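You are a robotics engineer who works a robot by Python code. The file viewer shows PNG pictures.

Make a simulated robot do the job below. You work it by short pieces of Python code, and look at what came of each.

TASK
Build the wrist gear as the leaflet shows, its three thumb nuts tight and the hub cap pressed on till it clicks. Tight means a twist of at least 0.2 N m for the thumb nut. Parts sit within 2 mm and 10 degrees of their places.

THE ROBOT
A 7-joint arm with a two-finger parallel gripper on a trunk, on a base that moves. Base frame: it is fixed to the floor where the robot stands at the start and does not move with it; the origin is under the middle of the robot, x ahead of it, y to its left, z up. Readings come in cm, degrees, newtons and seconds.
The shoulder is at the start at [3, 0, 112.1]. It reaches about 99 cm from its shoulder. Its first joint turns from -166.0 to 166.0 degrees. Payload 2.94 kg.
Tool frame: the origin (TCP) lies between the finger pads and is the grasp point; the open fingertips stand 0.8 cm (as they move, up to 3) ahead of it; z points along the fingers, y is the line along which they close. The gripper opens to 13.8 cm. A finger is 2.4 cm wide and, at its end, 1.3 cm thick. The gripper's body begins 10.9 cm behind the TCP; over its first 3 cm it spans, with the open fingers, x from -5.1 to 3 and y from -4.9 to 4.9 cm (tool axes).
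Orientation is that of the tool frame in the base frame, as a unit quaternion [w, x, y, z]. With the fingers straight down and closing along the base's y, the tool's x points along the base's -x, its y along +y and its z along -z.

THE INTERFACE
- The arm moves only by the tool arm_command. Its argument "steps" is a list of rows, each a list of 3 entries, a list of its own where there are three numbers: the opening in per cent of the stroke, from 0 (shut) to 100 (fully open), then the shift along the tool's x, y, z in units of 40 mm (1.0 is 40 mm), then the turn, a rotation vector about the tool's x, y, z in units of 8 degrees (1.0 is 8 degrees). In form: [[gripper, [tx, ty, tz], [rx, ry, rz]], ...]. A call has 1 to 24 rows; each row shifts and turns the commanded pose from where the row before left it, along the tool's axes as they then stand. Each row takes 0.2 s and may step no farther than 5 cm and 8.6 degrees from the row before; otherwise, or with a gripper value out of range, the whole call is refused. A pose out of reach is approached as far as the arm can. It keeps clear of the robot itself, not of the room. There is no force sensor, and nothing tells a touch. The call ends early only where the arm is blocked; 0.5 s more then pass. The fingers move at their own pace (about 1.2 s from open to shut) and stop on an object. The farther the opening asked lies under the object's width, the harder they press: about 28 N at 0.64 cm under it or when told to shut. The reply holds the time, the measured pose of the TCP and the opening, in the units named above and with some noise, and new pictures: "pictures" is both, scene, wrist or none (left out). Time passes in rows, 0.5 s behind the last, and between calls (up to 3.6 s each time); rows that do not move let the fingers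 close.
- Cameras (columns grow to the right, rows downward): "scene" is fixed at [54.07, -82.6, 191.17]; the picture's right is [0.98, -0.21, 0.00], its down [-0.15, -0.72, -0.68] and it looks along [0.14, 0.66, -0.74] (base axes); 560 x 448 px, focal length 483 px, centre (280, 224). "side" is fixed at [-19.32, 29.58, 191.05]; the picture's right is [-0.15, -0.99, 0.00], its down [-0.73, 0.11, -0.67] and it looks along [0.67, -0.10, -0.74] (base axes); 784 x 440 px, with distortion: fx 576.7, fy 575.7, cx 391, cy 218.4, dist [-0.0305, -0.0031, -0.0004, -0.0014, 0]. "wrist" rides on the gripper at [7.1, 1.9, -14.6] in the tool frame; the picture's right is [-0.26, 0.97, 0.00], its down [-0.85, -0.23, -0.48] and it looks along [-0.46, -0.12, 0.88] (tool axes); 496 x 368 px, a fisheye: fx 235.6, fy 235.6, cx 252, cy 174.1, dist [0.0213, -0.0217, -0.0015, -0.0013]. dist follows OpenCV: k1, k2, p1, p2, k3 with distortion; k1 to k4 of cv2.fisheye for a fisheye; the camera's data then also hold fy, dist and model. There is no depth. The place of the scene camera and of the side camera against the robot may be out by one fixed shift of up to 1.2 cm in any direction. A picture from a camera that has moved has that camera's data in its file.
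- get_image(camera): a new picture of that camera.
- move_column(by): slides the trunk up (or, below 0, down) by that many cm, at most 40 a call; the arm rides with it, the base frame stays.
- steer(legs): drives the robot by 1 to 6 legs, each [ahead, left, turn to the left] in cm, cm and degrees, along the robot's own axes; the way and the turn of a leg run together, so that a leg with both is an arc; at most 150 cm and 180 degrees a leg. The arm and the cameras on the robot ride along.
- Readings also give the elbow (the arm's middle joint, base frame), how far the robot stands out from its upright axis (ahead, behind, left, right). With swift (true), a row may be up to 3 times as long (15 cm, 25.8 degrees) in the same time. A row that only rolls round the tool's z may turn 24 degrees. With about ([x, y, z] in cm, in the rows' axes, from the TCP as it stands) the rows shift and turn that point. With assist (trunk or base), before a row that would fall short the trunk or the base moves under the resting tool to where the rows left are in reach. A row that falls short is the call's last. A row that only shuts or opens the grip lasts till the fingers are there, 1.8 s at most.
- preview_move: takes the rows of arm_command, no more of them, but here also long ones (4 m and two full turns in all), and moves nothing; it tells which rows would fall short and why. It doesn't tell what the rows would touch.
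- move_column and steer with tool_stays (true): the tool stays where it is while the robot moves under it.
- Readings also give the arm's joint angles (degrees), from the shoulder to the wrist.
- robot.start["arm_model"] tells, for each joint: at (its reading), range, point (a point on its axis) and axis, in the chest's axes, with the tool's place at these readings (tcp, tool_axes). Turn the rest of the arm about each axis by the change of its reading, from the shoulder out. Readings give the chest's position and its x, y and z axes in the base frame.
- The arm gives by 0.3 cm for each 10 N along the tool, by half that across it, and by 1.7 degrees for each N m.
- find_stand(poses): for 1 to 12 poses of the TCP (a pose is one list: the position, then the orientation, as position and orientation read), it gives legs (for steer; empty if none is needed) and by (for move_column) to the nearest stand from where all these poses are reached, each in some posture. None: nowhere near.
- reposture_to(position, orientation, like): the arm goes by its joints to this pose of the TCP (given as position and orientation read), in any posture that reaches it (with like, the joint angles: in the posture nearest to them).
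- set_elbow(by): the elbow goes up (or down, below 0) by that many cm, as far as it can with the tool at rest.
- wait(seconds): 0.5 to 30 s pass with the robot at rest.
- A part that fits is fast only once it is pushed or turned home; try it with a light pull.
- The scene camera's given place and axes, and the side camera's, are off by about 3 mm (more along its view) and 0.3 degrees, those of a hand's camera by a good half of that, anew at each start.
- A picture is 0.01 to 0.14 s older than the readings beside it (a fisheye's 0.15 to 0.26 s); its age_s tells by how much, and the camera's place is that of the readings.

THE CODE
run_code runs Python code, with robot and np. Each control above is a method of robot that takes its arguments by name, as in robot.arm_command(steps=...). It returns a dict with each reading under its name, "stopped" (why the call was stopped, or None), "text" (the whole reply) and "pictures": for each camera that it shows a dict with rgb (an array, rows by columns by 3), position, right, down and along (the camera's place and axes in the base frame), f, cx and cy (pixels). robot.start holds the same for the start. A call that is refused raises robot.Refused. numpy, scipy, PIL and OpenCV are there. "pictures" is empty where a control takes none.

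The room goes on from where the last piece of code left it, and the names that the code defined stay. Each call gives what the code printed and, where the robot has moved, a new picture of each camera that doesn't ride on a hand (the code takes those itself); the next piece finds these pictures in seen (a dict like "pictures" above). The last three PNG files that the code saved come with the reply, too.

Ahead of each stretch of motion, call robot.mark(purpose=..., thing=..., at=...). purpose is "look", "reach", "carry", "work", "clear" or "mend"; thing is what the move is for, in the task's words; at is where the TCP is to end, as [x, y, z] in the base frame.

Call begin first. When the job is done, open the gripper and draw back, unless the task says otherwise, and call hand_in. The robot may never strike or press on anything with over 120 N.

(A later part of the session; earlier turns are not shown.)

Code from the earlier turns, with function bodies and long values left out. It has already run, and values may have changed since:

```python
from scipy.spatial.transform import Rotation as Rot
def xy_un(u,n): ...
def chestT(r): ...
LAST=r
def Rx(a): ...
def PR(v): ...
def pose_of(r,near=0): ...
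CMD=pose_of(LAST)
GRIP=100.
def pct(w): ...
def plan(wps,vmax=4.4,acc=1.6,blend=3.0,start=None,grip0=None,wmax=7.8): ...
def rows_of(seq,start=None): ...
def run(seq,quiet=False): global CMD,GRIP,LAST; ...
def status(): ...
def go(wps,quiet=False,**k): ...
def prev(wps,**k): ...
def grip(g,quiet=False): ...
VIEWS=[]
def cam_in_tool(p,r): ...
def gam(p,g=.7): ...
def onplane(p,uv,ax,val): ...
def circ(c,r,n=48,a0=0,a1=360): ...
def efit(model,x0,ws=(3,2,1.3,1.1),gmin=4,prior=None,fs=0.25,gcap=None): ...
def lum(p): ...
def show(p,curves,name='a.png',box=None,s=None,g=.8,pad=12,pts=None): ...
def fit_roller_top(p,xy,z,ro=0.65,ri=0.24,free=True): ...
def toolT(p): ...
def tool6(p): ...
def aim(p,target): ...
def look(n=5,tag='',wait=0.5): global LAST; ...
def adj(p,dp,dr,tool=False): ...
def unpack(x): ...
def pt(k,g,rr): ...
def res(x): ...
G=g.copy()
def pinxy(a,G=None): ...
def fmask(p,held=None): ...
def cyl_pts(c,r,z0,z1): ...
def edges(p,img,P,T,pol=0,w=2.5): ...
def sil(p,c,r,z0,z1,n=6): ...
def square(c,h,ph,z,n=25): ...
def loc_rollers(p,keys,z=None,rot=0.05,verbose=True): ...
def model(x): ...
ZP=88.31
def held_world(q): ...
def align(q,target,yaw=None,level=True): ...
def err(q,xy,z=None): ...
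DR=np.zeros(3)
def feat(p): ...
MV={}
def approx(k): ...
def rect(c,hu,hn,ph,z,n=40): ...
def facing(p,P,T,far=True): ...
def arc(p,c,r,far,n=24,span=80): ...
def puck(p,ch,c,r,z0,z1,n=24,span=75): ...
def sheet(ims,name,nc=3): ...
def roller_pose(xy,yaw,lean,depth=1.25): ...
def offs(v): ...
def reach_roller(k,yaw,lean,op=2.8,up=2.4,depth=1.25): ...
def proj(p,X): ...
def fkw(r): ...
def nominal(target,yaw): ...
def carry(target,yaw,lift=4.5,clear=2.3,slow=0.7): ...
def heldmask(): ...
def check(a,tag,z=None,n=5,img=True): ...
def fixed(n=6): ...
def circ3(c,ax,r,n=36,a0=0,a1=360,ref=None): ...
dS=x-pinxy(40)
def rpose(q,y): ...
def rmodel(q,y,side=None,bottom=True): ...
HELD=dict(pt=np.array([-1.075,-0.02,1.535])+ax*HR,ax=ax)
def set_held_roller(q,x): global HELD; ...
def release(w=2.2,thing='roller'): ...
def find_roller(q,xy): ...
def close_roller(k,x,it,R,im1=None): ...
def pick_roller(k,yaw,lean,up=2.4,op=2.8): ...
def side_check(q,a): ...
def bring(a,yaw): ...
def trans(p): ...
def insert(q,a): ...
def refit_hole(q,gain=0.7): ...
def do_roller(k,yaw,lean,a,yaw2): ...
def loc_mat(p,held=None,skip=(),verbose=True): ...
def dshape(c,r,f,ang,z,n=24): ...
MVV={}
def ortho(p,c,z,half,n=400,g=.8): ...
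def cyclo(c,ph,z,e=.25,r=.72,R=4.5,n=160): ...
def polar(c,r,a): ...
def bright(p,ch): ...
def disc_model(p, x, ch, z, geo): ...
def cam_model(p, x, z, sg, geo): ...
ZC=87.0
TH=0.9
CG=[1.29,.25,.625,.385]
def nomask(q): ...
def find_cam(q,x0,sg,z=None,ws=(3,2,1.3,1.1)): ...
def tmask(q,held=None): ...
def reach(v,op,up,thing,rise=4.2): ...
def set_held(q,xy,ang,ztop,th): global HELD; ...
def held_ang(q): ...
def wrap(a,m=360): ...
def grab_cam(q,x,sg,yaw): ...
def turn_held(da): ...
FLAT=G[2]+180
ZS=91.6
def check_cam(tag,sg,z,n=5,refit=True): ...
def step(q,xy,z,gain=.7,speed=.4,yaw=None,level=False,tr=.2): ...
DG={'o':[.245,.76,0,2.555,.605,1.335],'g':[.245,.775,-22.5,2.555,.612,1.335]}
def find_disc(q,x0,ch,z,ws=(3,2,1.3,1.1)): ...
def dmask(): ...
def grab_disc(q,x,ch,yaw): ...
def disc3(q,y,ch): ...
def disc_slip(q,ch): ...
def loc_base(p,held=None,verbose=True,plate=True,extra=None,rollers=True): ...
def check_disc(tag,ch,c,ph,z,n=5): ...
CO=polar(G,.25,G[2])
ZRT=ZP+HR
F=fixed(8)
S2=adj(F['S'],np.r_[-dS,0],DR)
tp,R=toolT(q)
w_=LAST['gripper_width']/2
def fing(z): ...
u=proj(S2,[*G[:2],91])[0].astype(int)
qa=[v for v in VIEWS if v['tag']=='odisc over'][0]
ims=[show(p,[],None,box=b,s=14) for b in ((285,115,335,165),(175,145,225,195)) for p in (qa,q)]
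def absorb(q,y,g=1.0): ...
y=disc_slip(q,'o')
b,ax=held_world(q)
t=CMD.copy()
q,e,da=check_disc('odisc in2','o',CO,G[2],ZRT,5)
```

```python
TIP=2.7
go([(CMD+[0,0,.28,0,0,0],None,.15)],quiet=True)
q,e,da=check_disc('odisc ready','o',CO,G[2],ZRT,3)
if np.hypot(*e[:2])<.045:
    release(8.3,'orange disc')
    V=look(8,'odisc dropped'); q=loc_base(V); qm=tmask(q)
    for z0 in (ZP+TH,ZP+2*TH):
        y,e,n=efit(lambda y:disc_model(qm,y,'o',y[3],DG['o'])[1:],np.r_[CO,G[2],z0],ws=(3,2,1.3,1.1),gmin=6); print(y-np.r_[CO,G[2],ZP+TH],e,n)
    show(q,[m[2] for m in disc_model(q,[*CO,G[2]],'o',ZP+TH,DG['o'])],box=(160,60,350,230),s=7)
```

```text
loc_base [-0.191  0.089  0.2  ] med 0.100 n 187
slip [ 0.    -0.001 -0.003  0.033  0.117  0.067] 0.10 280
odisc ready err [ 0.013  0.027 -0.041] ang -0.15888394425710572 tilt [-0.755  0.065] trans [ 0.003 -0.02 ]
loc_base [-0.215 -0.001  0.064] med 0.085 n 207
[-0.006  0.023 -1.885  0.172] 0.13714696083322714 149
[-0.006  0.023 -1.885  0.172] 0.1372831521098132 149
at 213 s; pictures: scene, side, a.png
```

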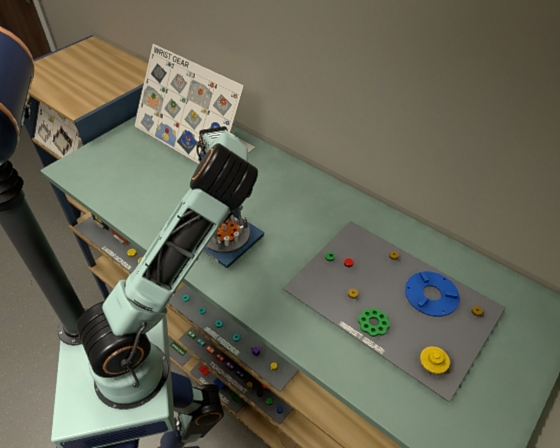

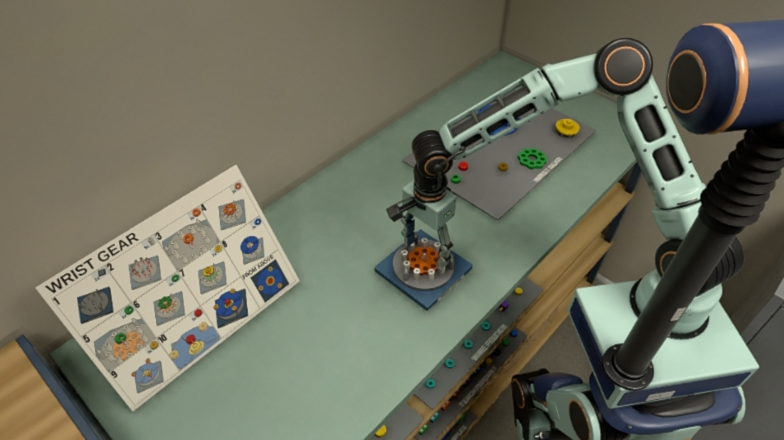

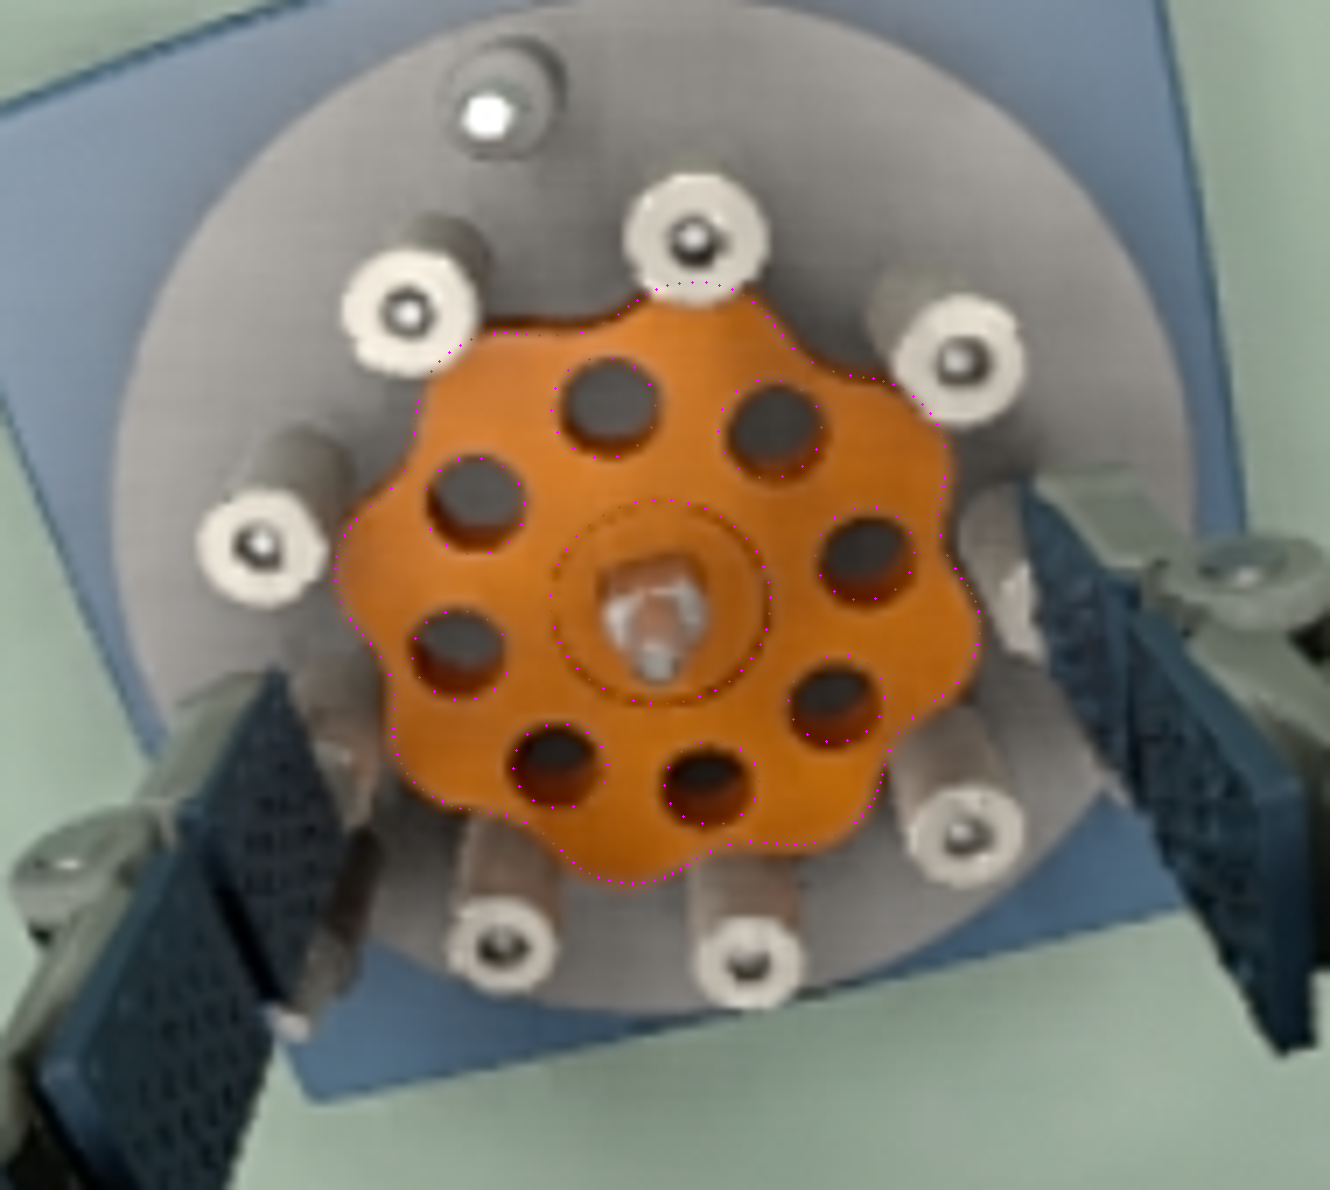

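```python
def disc_free(q,c,ph,z,ch,outline=False):
    qm=tmask(q)
    def model(y):
        R=Rot.from_rotvec(np.radians([y[4],y[5],0])).as_matrix(); ms=disc_model(qm,[0,0,ph+y[3]],ch,0,DG[ch])
        return [(p,img,np.r_[c,z]+y[:3]+P@R.T,T@R.T,pol) for p,img,P,T,pol in (ms if outline else ms[1:])]
    return efit(model,np.zeros(6),ws=(3,2,1.3,1.1),gmin=6)
print(disc_free(q,CO,G[2],ZP+1.0,'o',True))
ZM=86.03; TH=0.98; TIP=2.68
XG=np.array([86.7,-2.6,180.]); c=polar(XG,.25,XG[2])
wps=reach(np.r_[c,ZM+.25+TIP,25,0,0],4.0,1.7,'green cam',rise=3.0); prev(wps); go(wps)
V=look(5,'gcam hover'); q=loc_mat(V); x,e,n=find_cam(tmask(q),XG,1); print(x,e,n,tool6(q))
show(q,[m[2] for m in cam_model(q,x,ZC,1,CG)],box=(205,100,305,200))
```

```text
(array([ 0.001,  0.002,  0.013, -1.928,  0.029,  0.062]), 0.10794370678829465, 298)
15 rows; every row is in reach
t 216.0 meas [86.65  -2.75  90.91  24.958 -0.273 -0.174] err [ 0.    -0.05   0.061 -0.042 -0.273 -0.174] w 4.04 q [4.0, 65.4, 65.0, 75.5, 121.3, -74.7, -143.0] chest [31.54, -32.51, 112.2]
loc_mat [-0.068 -0.002 -0.098] med 0.197 n 204
[ 86.701  -2.569 184.447] 0.10230694596330021 75 [86.424 -2.57  90.906 24.76  -0.196 -0.152]
at 216 s; pictures: scene, side, a.png
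```

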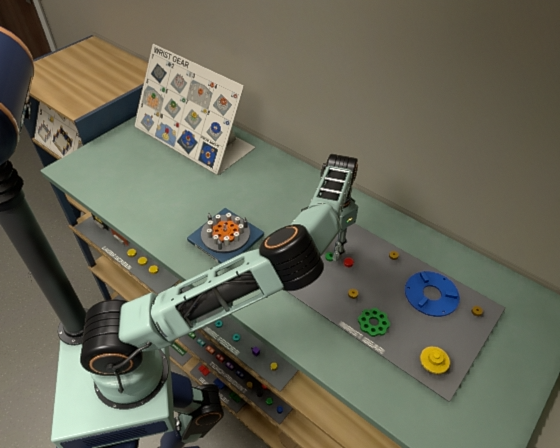

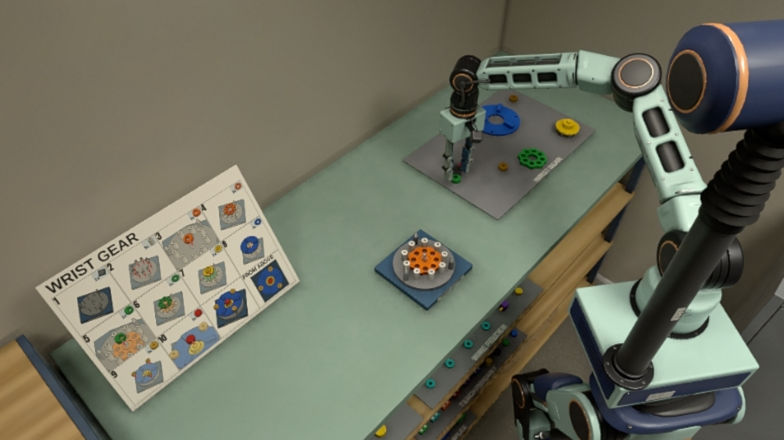

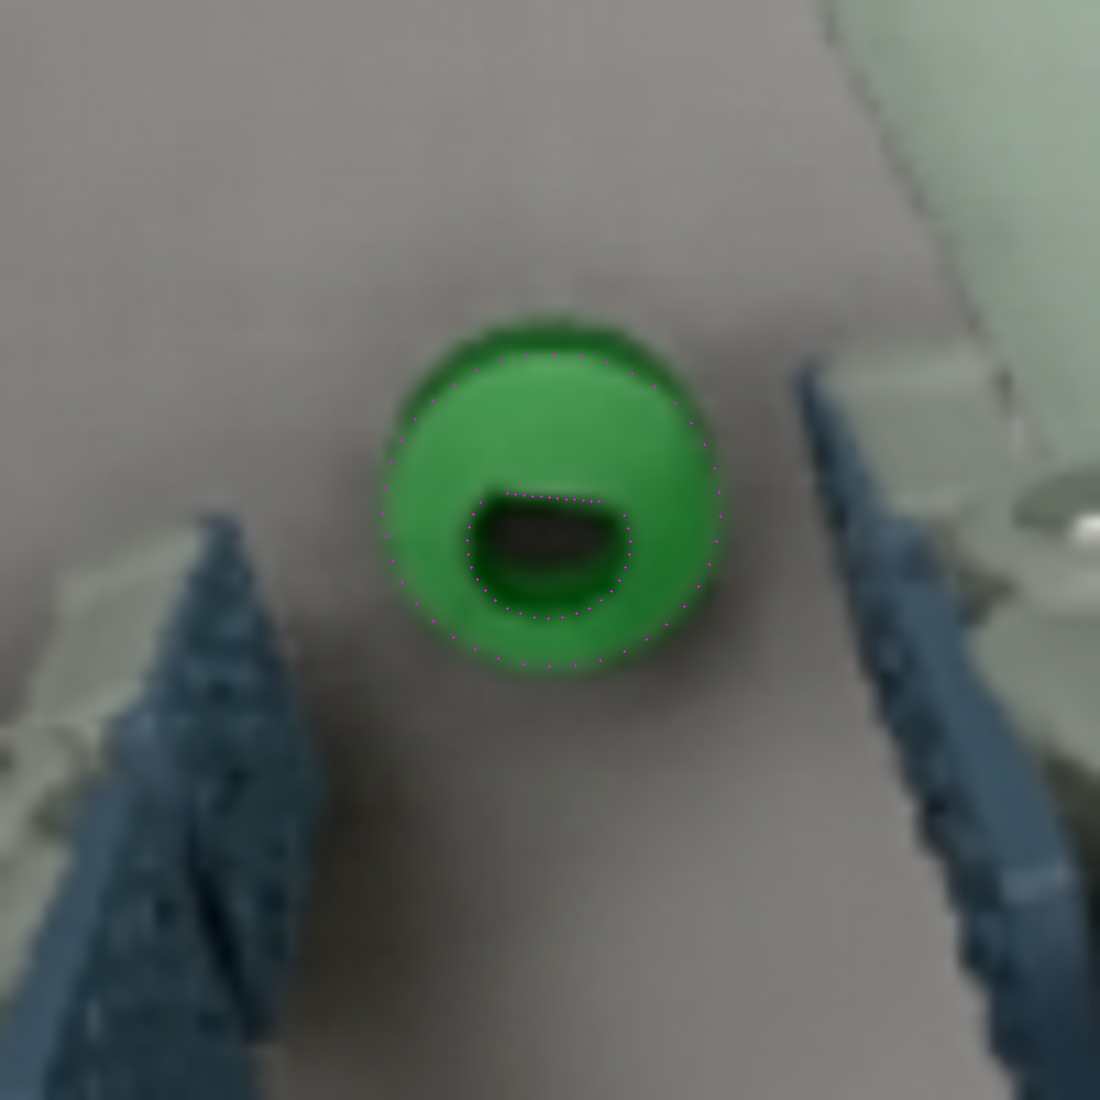

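```python
angs=[find_cam(p,XG,1)[0][2] for p in (MV['VA'],MVV['r5 hover'],MVV['r4 hover'])]+[find_cam(loc_mat([v for v in VIEWS if v['tag']==t][0],verbose=False),XG,1)[0][2] for t in ('r5 grasp','r4 grasp','odisc hover','ocam hover')]; print(angs)
q,x=grab_cam(q,x,1,25)
```

```text
[np.float64(178.06132579220812), np.float64(180.2270463488391), np.float64(178.73570810612793), np.float64(178.30000795651998), np.float64(178.18830318788196), np.float64(180.18442983602253), np.float64(184.2752340968422)]
t 218.6 meas [86.45  -2.9   88.81  25.431  0.137  0.087] err [-0.214 -0.115 -0.063  0.19  -0.058 -0.065] w 2.62 q [4.4, 66.8, 64.2, 76.9, 120.0, -72.3, -142.6] chest [31.53, -32.52, 112.2]
loc_mat [-0.095 -0.008  0.004] med 0.148 n 167
[ 86.713  -2.605 183.141] 0.14651769408166002 63 [86.29  -2.659 88.775 25.353  0.162  0.345] [86.45, -2.9, 88.81]
held {'pt': array([-0.398, -0.149,  2.755]), 'ax': array([ 0.003, -0.006,  1.   ]), 'dir': array([ 0.926,  0.378, -0.   ]), 'th': 0.98}
centre in tool [-0.169 -0.049  1.775]
at 219 s; pictures: scene, side, a.png
```

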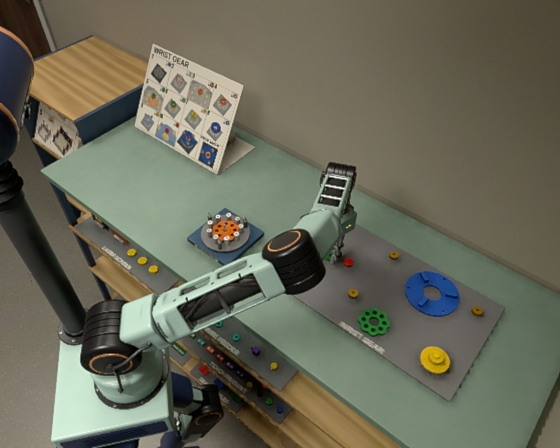

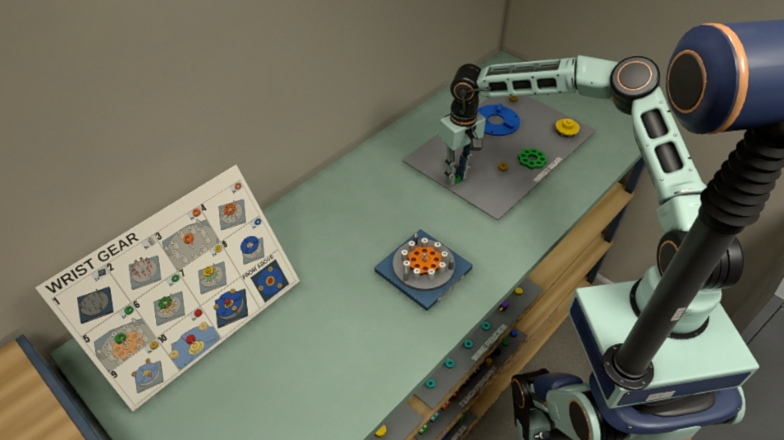

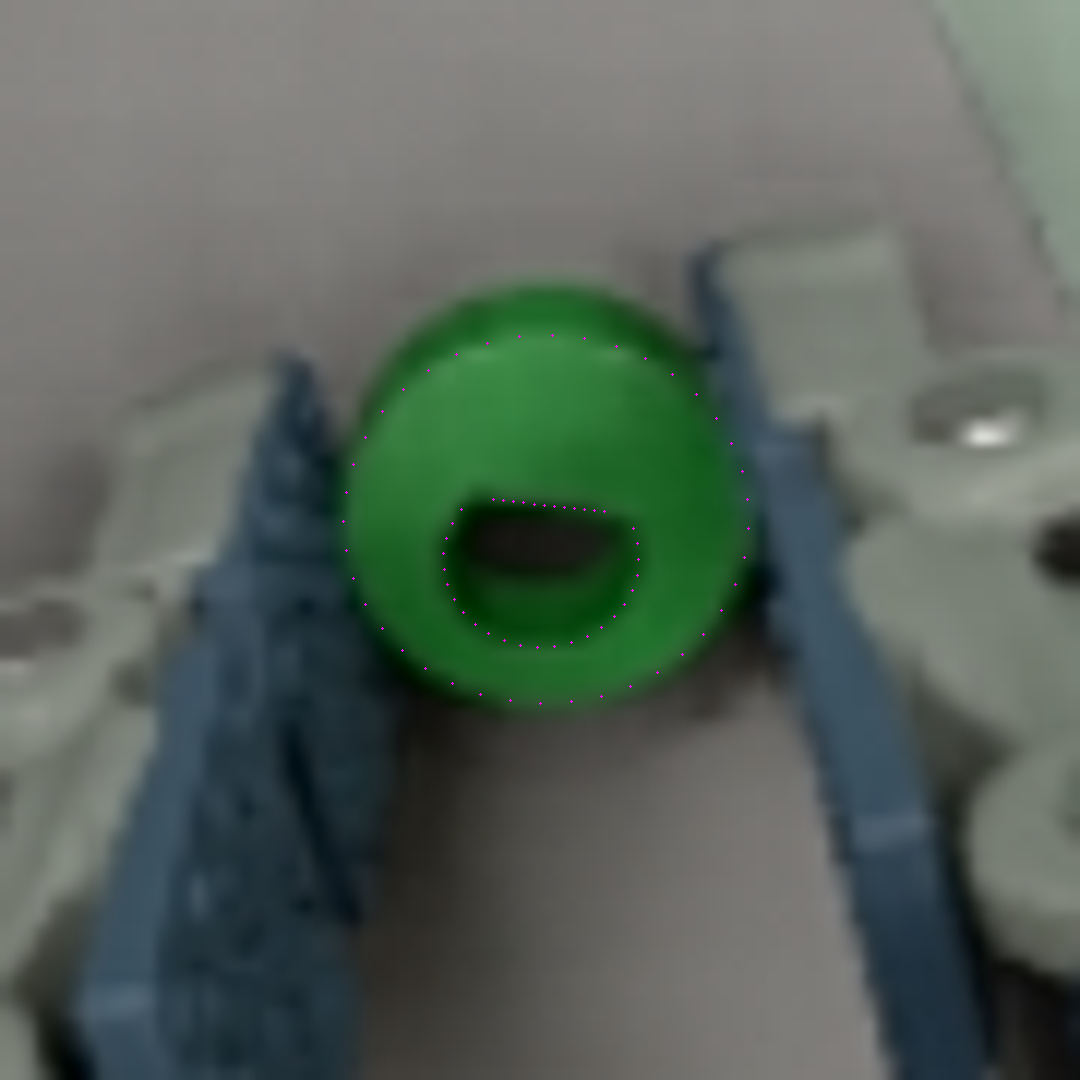

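```python
def flat_only(q,x,z):
    p=nomask(q)
    def model(y):
        a=np.radians(y[0]); e=np.array([np.cos(a),np.sin(a),0]); t=np.array([-e[1],e[0],0])
        return [(p,p['rgbf'],np.array([[x[0],x[1],z]+y[1]*e+s*t for s in np.linspace(-.38,.38,20)]),np.tile(t,(20,1)),0)]
    return efit(model,[x[2],.385],ws=(1.5,1.1),gmin=5,fs=1)[0]
fl=[flat_only(q,x,ZC)]
for t in ('gcam hover','ocam hover','odisc hover','r5 hover'):
    p=loc_mat([v for v in VIEWS if v['tag']==t][0],verbose=False); fl.append(flat_only(p,find_cam(p,XG,1)[0],ZC))
print(np.array(fl))
a_est=0.5*np.mean([f[0] for f in fl[:2]])+0.3*np.mean([f[0] for f in fl[2:]])+0.2*x[2]; print(a_est)
turn_held(a_est-x[2])
BOFF=np.array([0.2,0.05,0.05,0,0.05,-0.05])
yaw=tool6(q)[3]+wrap(FLAT-held_ang(q))
wps=carry([*G[:2],ZS+.45],yaw,lift=4.5); prev(wps)
robot.mark(purpose='carry',thing='green cam',at=[*map(float,wps[-1][0][:3]-[0,0,2.7])])
go(wps)
q,e=check_cam('gcam over',1,ZS,8); b,ax=held_world(q); print(flat_only(q,[*b[:2],held_ang(q)],b[2]+TH),FLAT)
```

```text
[[184.428   0.388]
 [186.591   0.393]
 [183.724   0.394]
 [180.388   0.388]
 [179.213   0.365]]
183.7153799870313
14 rows; every row is in reach
t 222.3 meas [ 59.18   10.95   94.69  -30.269   0.191   0.171] err [ 0.206 -0.16  -0.164 -0.29  -0.021 -0.125] w 2.62 q [-17.9, 45.7, 61.0, 100.0, 134.7, -62.4, -55.0] chest [31.53, -32.52, 112.17]
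loc_base [-0.238 -0.054  0.028] med 0.109 n 184
gcam over err [0.242 0.055 0.476] ang -0.3349420443589963 tilt [-0.018 -0.164] | seen shift [-0.011 -0.001] -2.4680208867457054 0.16 57 trans [ 0.243 -0.027]
[124.841   0.386] 128.3831256379738
at 223 s; pictures: scene, side, a.png
```

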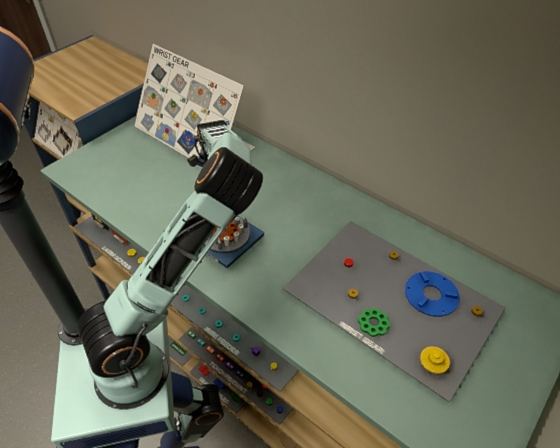

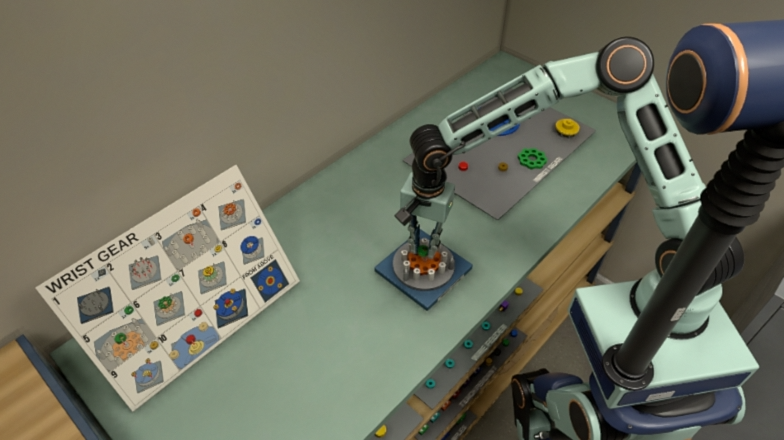

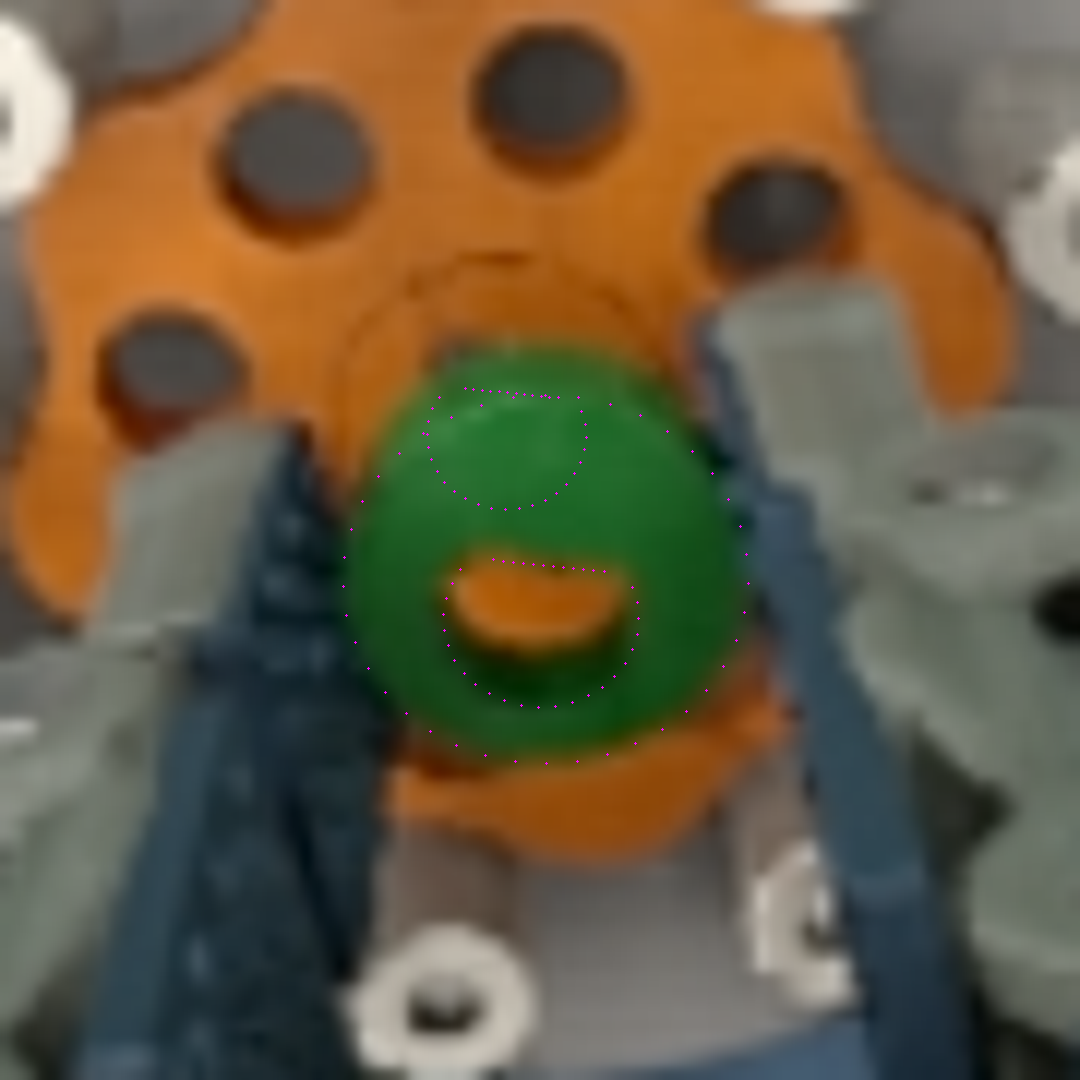

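```python
turn_held(-2.2); ZD=90.25
t=align(q,[*G[:2],ZS+.12],yaw=wrap(FLAT-held_ang(q)),level=False)+.45*trans(q)
go([(t,None,.3),(t-[0,0,ZS+.12-ZD-.25,0,0,0],None,.4)],blend=.15,quiet=True)
q,e=check_cam('gcam pilot',1,ZD,4); im1=q['im']
if np.hypot(*e[:2])>=.08:
    step(q,G[:2],ZD+.15,gain=.75,speed=.15,tr=0); q,e=check_cam('gcam pilot2',1,ZD,4); im1=q['im']
if np.hypot(*e[:2])<.09:
    step(q,G[:2],ZD-.45,gain=.6,speed=.22,tr=.1)
    q,e=check_cam('gcam touch',1,ZD,4); sheet([im1.resize((600,600)),q['im'].resize((600,600))],'a.png',2)
```

```text
loc_base [-0.228 -0.125  0.069] med 0.094 n 180
gcam pilot err [-0.041  0.032  0.329] ang -0.085259180076946 tilt [ 0.033 -0.128] | seen shift [-0.008 -0.   ] 4.00673097875702 0.19 62 trans [0.095 0.046]
loc_base [-0.092  0.051 -0.004] med 0.122 n 179
gcam touch err [-0.016 -0.009 -0.573] ang -0.1374142059347605 tilt [ 0.081 -0.198] | seen shift [0.007 0.023] 4.500285964273502 0.25 56 trans [ 0.102 -0.006]
at 227 s; pictures: scene, side, a.png
```

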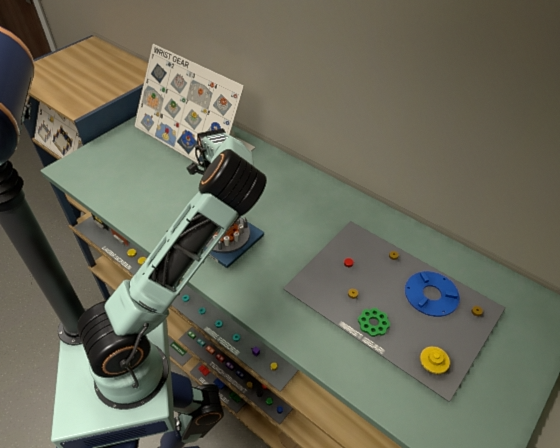

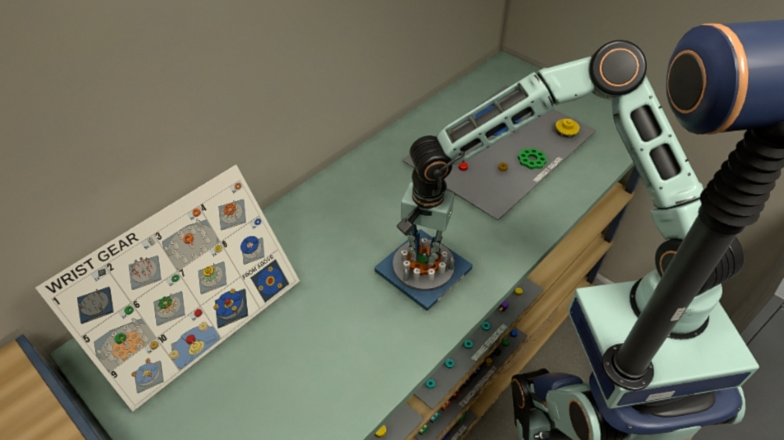

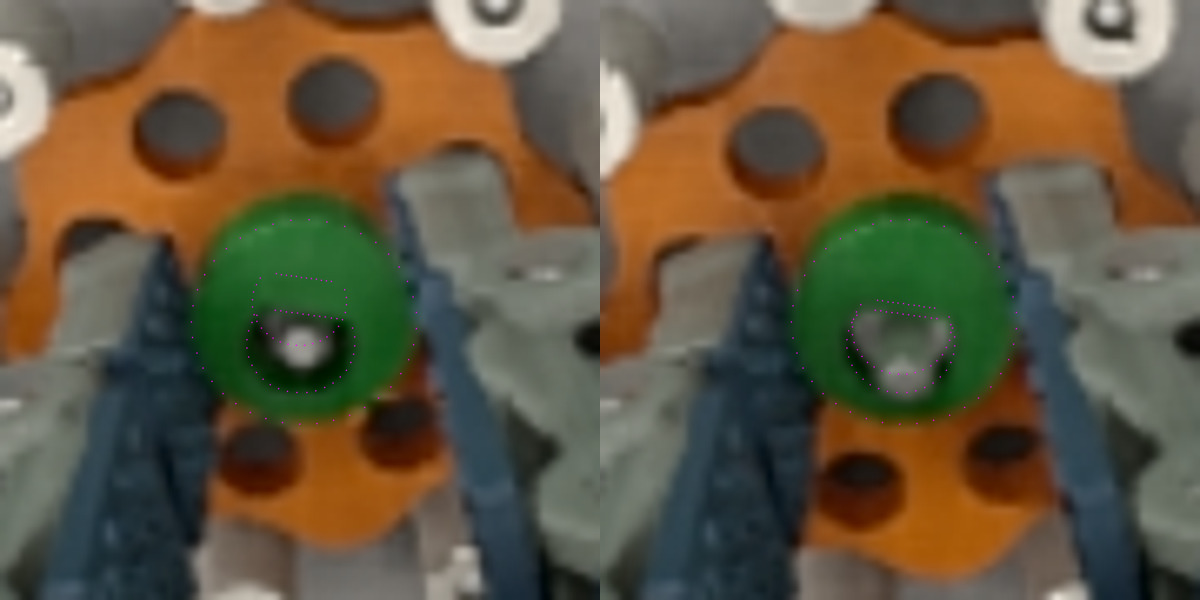

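```python
step(q,G[:2],ZP+1.0-.1,gain=.4,speed=.25,tr=0)
q,e=check_cam('gcam seat',1,ZP+1.0,4); q['im'].save('b.png')
if abs(e[2])<.12:
    release(3.2,'green cam')
    XD=np.array([91.35,-25.06,43.05])
    wps=reach(np.r_[XD[:2],ZC-.45+2.48,-2,0,0],9.0,1.4,'green disc',rise=4.6); prev(wps); go(wps)
    V=look(6,'gdisc hover'); q=loc_mat(V); x,e,n=find_disc(q,XD,'g',ZC); print(x,e,n,tool6(q))
    show(q,[m[2] for m in disc_model(q,x,'g',ZC,DG['g'])],box=(165,85,345,225),s=6)
```

```text
loc_base [-0.244  0.092 -0.108] med 0.083 n 179
gcam seat err [-0.015 -0.002  0.002] ang -0.051950074516611267 tilt [ 0.099 -0.174] | seen shift [0.024 0.062] 11.944210606211271 0.16 47 trans [0.047 0.009]
17 rows; every row is in reach
t 232.4 meas [ 91.38  -25.28   90.6    -2.062  -0.002   0.115] err [-0.17  -0.12  -0.009 -0.062 -0.002  0.115] w 9.0 q [29.2, 61.5, 63.1, 83.5, 123.5, -70.0, -136.3] chest [31.53, -32.51, 112.18]
loc_mat [-0.219 -0.037 -0.102] med 0.104 n 100
[ 91.263 -24.97   43.259] 0.11248127987390316 312 [ 91.121 -24.898  90.444  -2.035   0.176  -0.035]
at 233 s; pictures: scene, side, b.png, a.png
```

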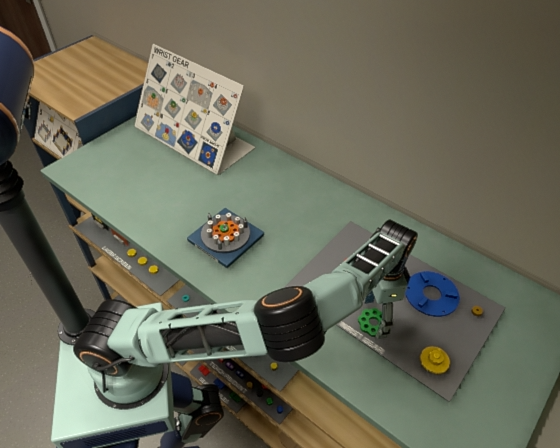

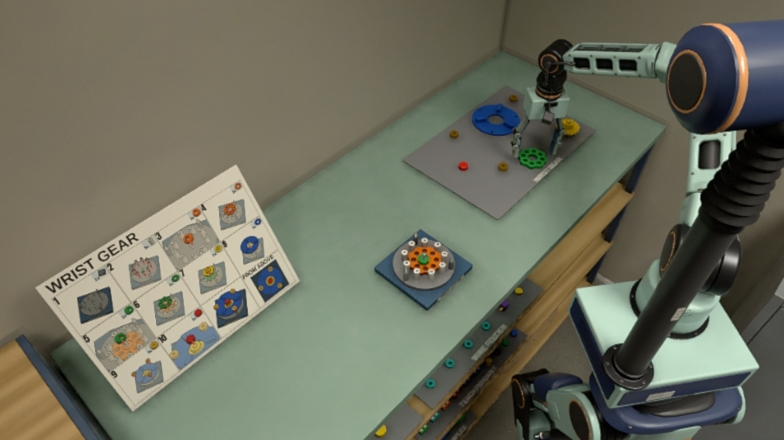

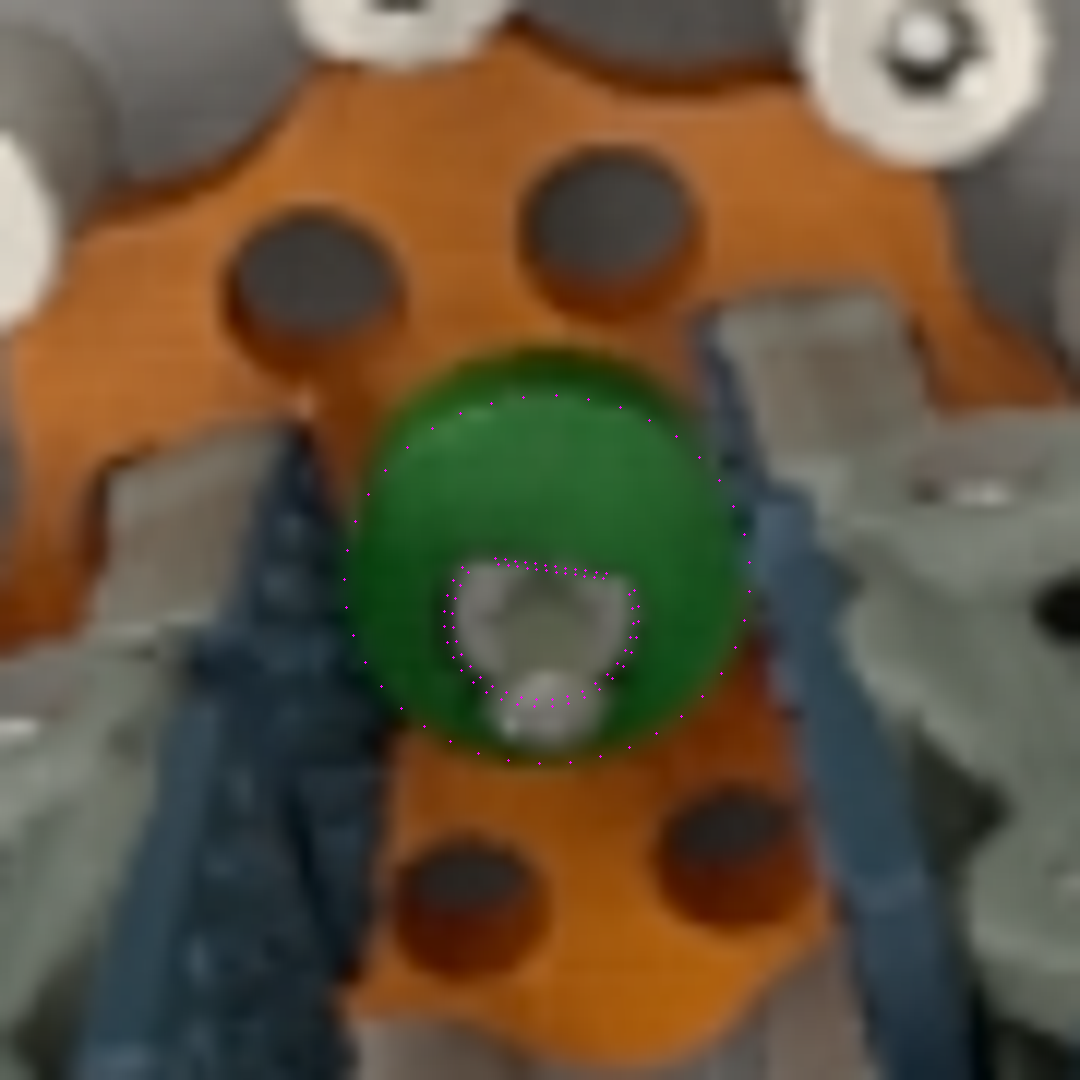

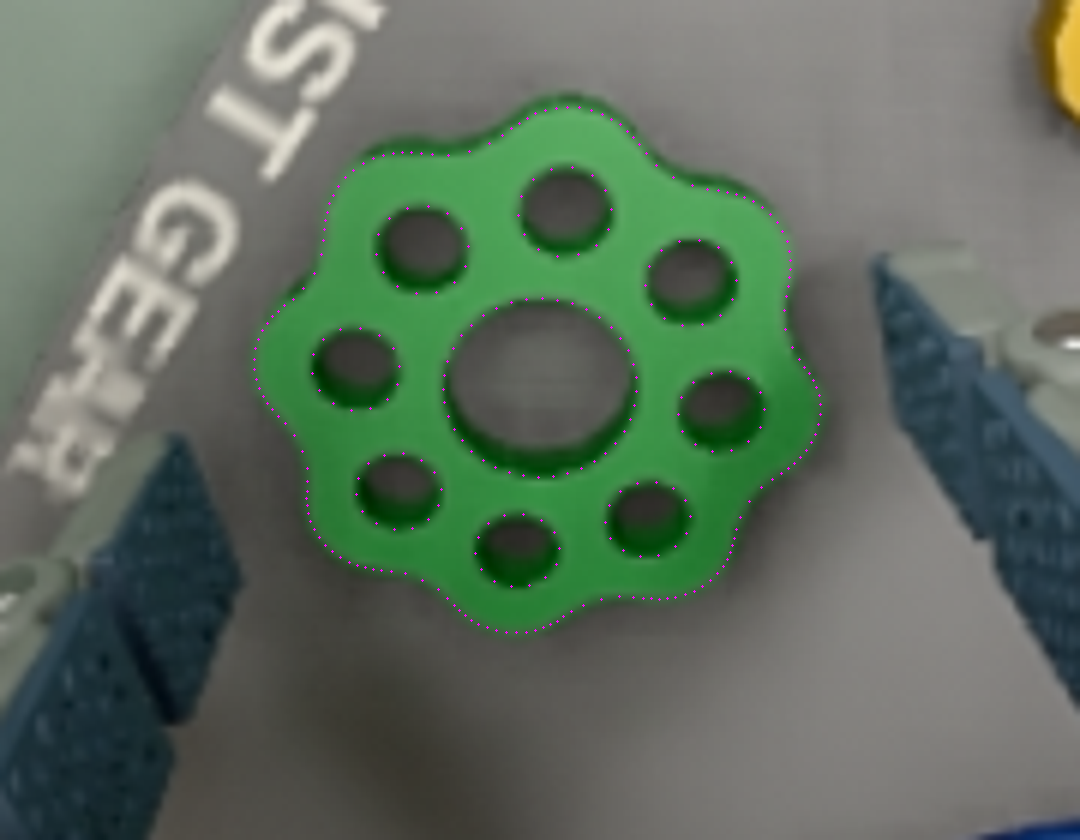

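```python
def grab_disc(q,x,ch,yaw,top=2.02):
    t=aim(q,np.r_[x[:2],ZC+top,yaw,0,0])+0.5*trans(q)
    go([(t+[0,0,.7,0,0,0],),(t,None,0.35)],blend=.4,quiet=True)
    V=look(4,'disc grasp'); q=loc_mat(V,dmask()); x,e,n=find_disc(q,x,ch,ZC); tp,R=toolT(q); it=R.T@(np.r_[x[:2],ZC]-tp); print('in tool',it,'angle',wrap(x[2]-tool6(q)[3],45),tool6(q))
    t=CMD.copy(); seq=[]; d=it-[0,0,top]
    if np.abs(d).max()>.12: t[:3]+=R@d*.75; seq=[(t,GRIP),(t,GRIP)]
    run(seq+[(t,pct(6.8))])
    V=look(8,'disc held'); q=loc_mat(V,dmask())
    qm=tmask(q); x,e,n=find_disc(q,x,ch,ZC); print(x,e,n,tool6(q),V['r']['position'])
    y,e,n=efit(lambda y:disc_model(qm,y,ch,y[3],DG[ch]),np.r_[x,ZC],ws=(1.3,1.1),gmin=6); print('free z',y,e,n)
    set_held(q,x,x[2],ZC,TH)
    show(q,[m[2] for m in disc_model(q,x,ch,ZC,DG[ch])],'b.png',box=(175,90,335,230),s=5); return q,x
q,x=grab_disc(q,x,'g',x[2]-45)
assert 7.2<LAST['gripper_width']<7.7 and HELD['pt'][2]<3.12
CGR=polar(G,.25,G[2]+180); PHG=G[2]+22.5-0.6
BOFF=np.array([0.1,0.1,0.05,0,0.05,-0.05])
yaw=tool6(q)[3]+wrap(PHG-held_ang(q),45); print(yaw)
wps=carry([*CGR,ZRT+.35],yaw,lift=4.0,clear=2.5); wps=[(CMD+[0,0,.8,0,0,0],None,.6)]+wps
robot.mark(purpose='carry',thing='green disc',at=[*map(float,wps[-1][0][:3]-[0,0,.85])])
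go(wps,vmax=3.5,acc=1.0)
q,e,da=check_disc('gdisc over','g',CGR,PHG,ZRT,8)
```

```text
loc_mat [-0.167  0.027 -0.175] med 0.187 n 72
in tool [0.021 0.006 1.998] angle 0.2339046650605212 [ 91.327 -25.049  88.998  -2.178   0.252  -0.097]
t 235.7 meas [ 91.45  -25.45   89.1    -1.833  -0.115  -0.002] err [-0.17  -0.169 -0.085 -0.128  0.061 -0.037] w 7.47 q [28.8, 62.9, 62.3, 83.2, 122.7, -69.2, -136.5] chest [31.53, -32.52, 112.18]
loc_mat [-0.181  0.16  -0.08 ] med 0.177 n 79
[ 91.277 -25.053  42.886] 0.11593193915572265 296 [ 91.312 -25.005  89.03   -1.925  -0.179  -0.076] [91.45, -25.45, 89.1]
free z [ 91.272 -25.051  42.883  87.014] 0.10553089418498854 296
held {'pt': array([ 0.024, -0.045,  3.01 ]), 'ax': array([-0.003,  0.001,  1.   ]), 'dir': array([-0.709,  0.705, -0.003]), 'th': 0.98}
15.47201607009012
t 241.0 meas [59.02  11.23  94.3   15.288 -0.356 -0.068] err [-0.172  0.157 -0.021 -0.184 -0.227  0.058] w 7.47 q [-15.0, 51.5, 67.6, 99.6, 128.3, -66.6, -96.6] chest [31.52, -32.52, 112.16]
loc_base [-0.106 -0.109  0.024] med 0.081 n 172
slip [ 0.     0.003  0.003 -0.004 -0.591  0.007] 0.13 284
gdisc over err [-0.053  0.178  0.341] ang -0.2511970665944432 tilt [-0.184  0.098] trans [-0.106  0.161]
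at 242 s; pictures: scene, side, b.png, a.png
```

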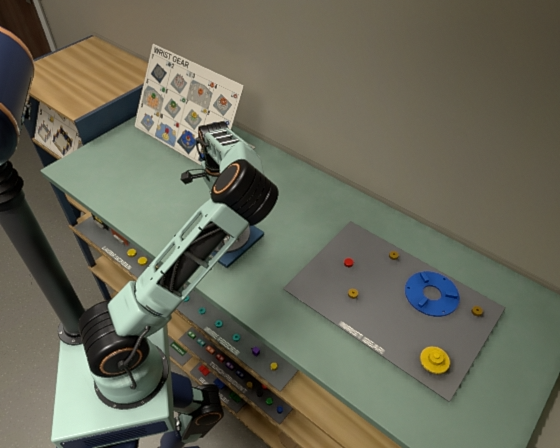

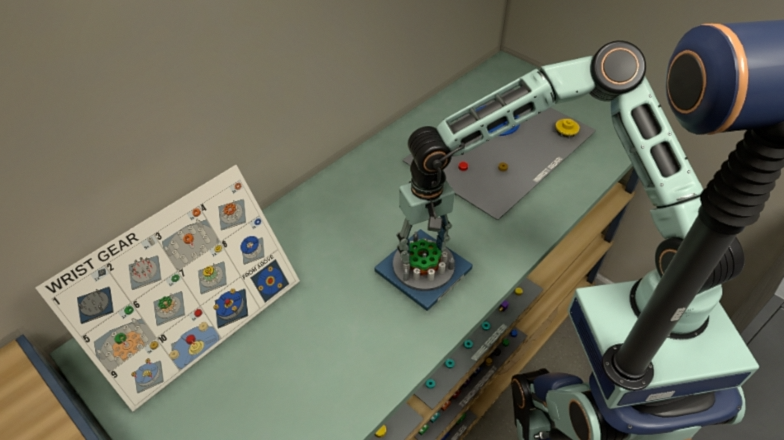

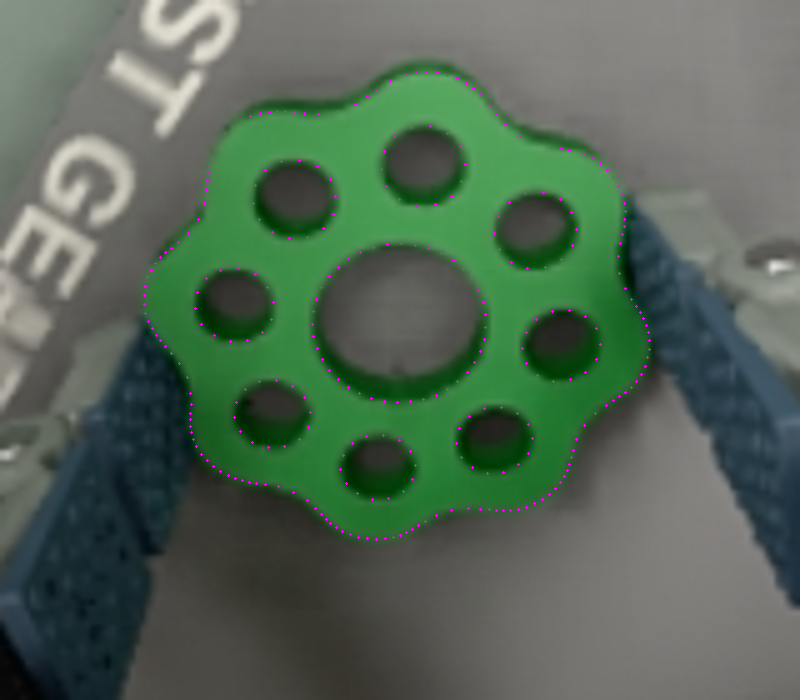

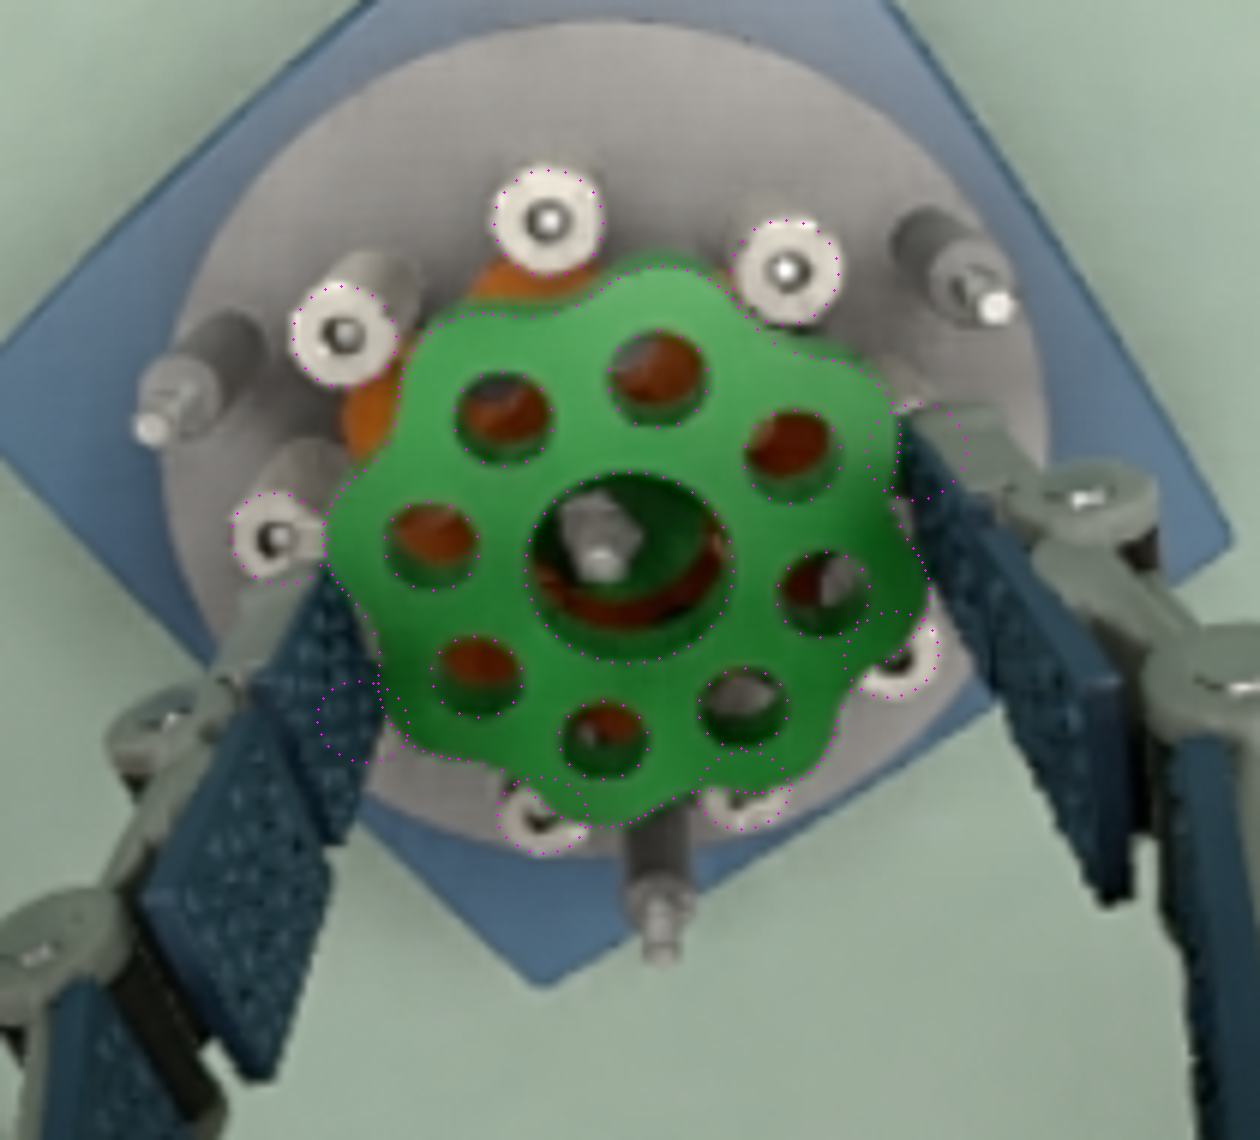

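```python
for i in range(3):
    if np.hypot(*e[:2])<.055: break
    step(q,CGR,ZRT+.15,gain=1. if i==0 else .7,speed=.15,tr=.4 if i==0 else 0,yaw=-da if i==0 else None)
    q,e,da=check_disc('gdisc line','g',CGR,PHG,ZRT,3)
step(q,CGR,ZRT-.45,gain=.5,speed=.17,tr=.1)
q,e,da=check_disc('gdisc in','g',CGR,PHG,ZRT,4)
```

```text
loc_base [-0.06  -0.114  0.047] med 0.087 n 179
slip [ 0.005  0.004 -0.012  0.08  -0.514 -0.116] 0.12 289
gdisc line err [-0.056  0.002  0.196] ang 0.01251829826770745 tilt [0.148 0.052] trans [-0.081  0.08 ]
loc_base [-0.254 -0.104  0.103] med 0.084 n 176
slip [ 0.001  0.004 -0.004  0.015 -0.677 -0.14 ] 0.14 285
gdisc line err [ 0.043 -0.013  0.171] ang 0.0876110710065916 tilt [0.224 0.002] trans [-0.021  0.045]
loc_base [-0.092 -0.221  0.069] med 0.088 n 184
slip [-0.006  0.007  0.018  0.011 -0.607  0.103] 0.14 285
gdisc in err [ 0.067 -0.015 -0.125] ang 0.08521493527916846 tilt [0.586 0.251] trans [0.043 0.04 ]
at 245 s; pictures: scene, side, a.png
```

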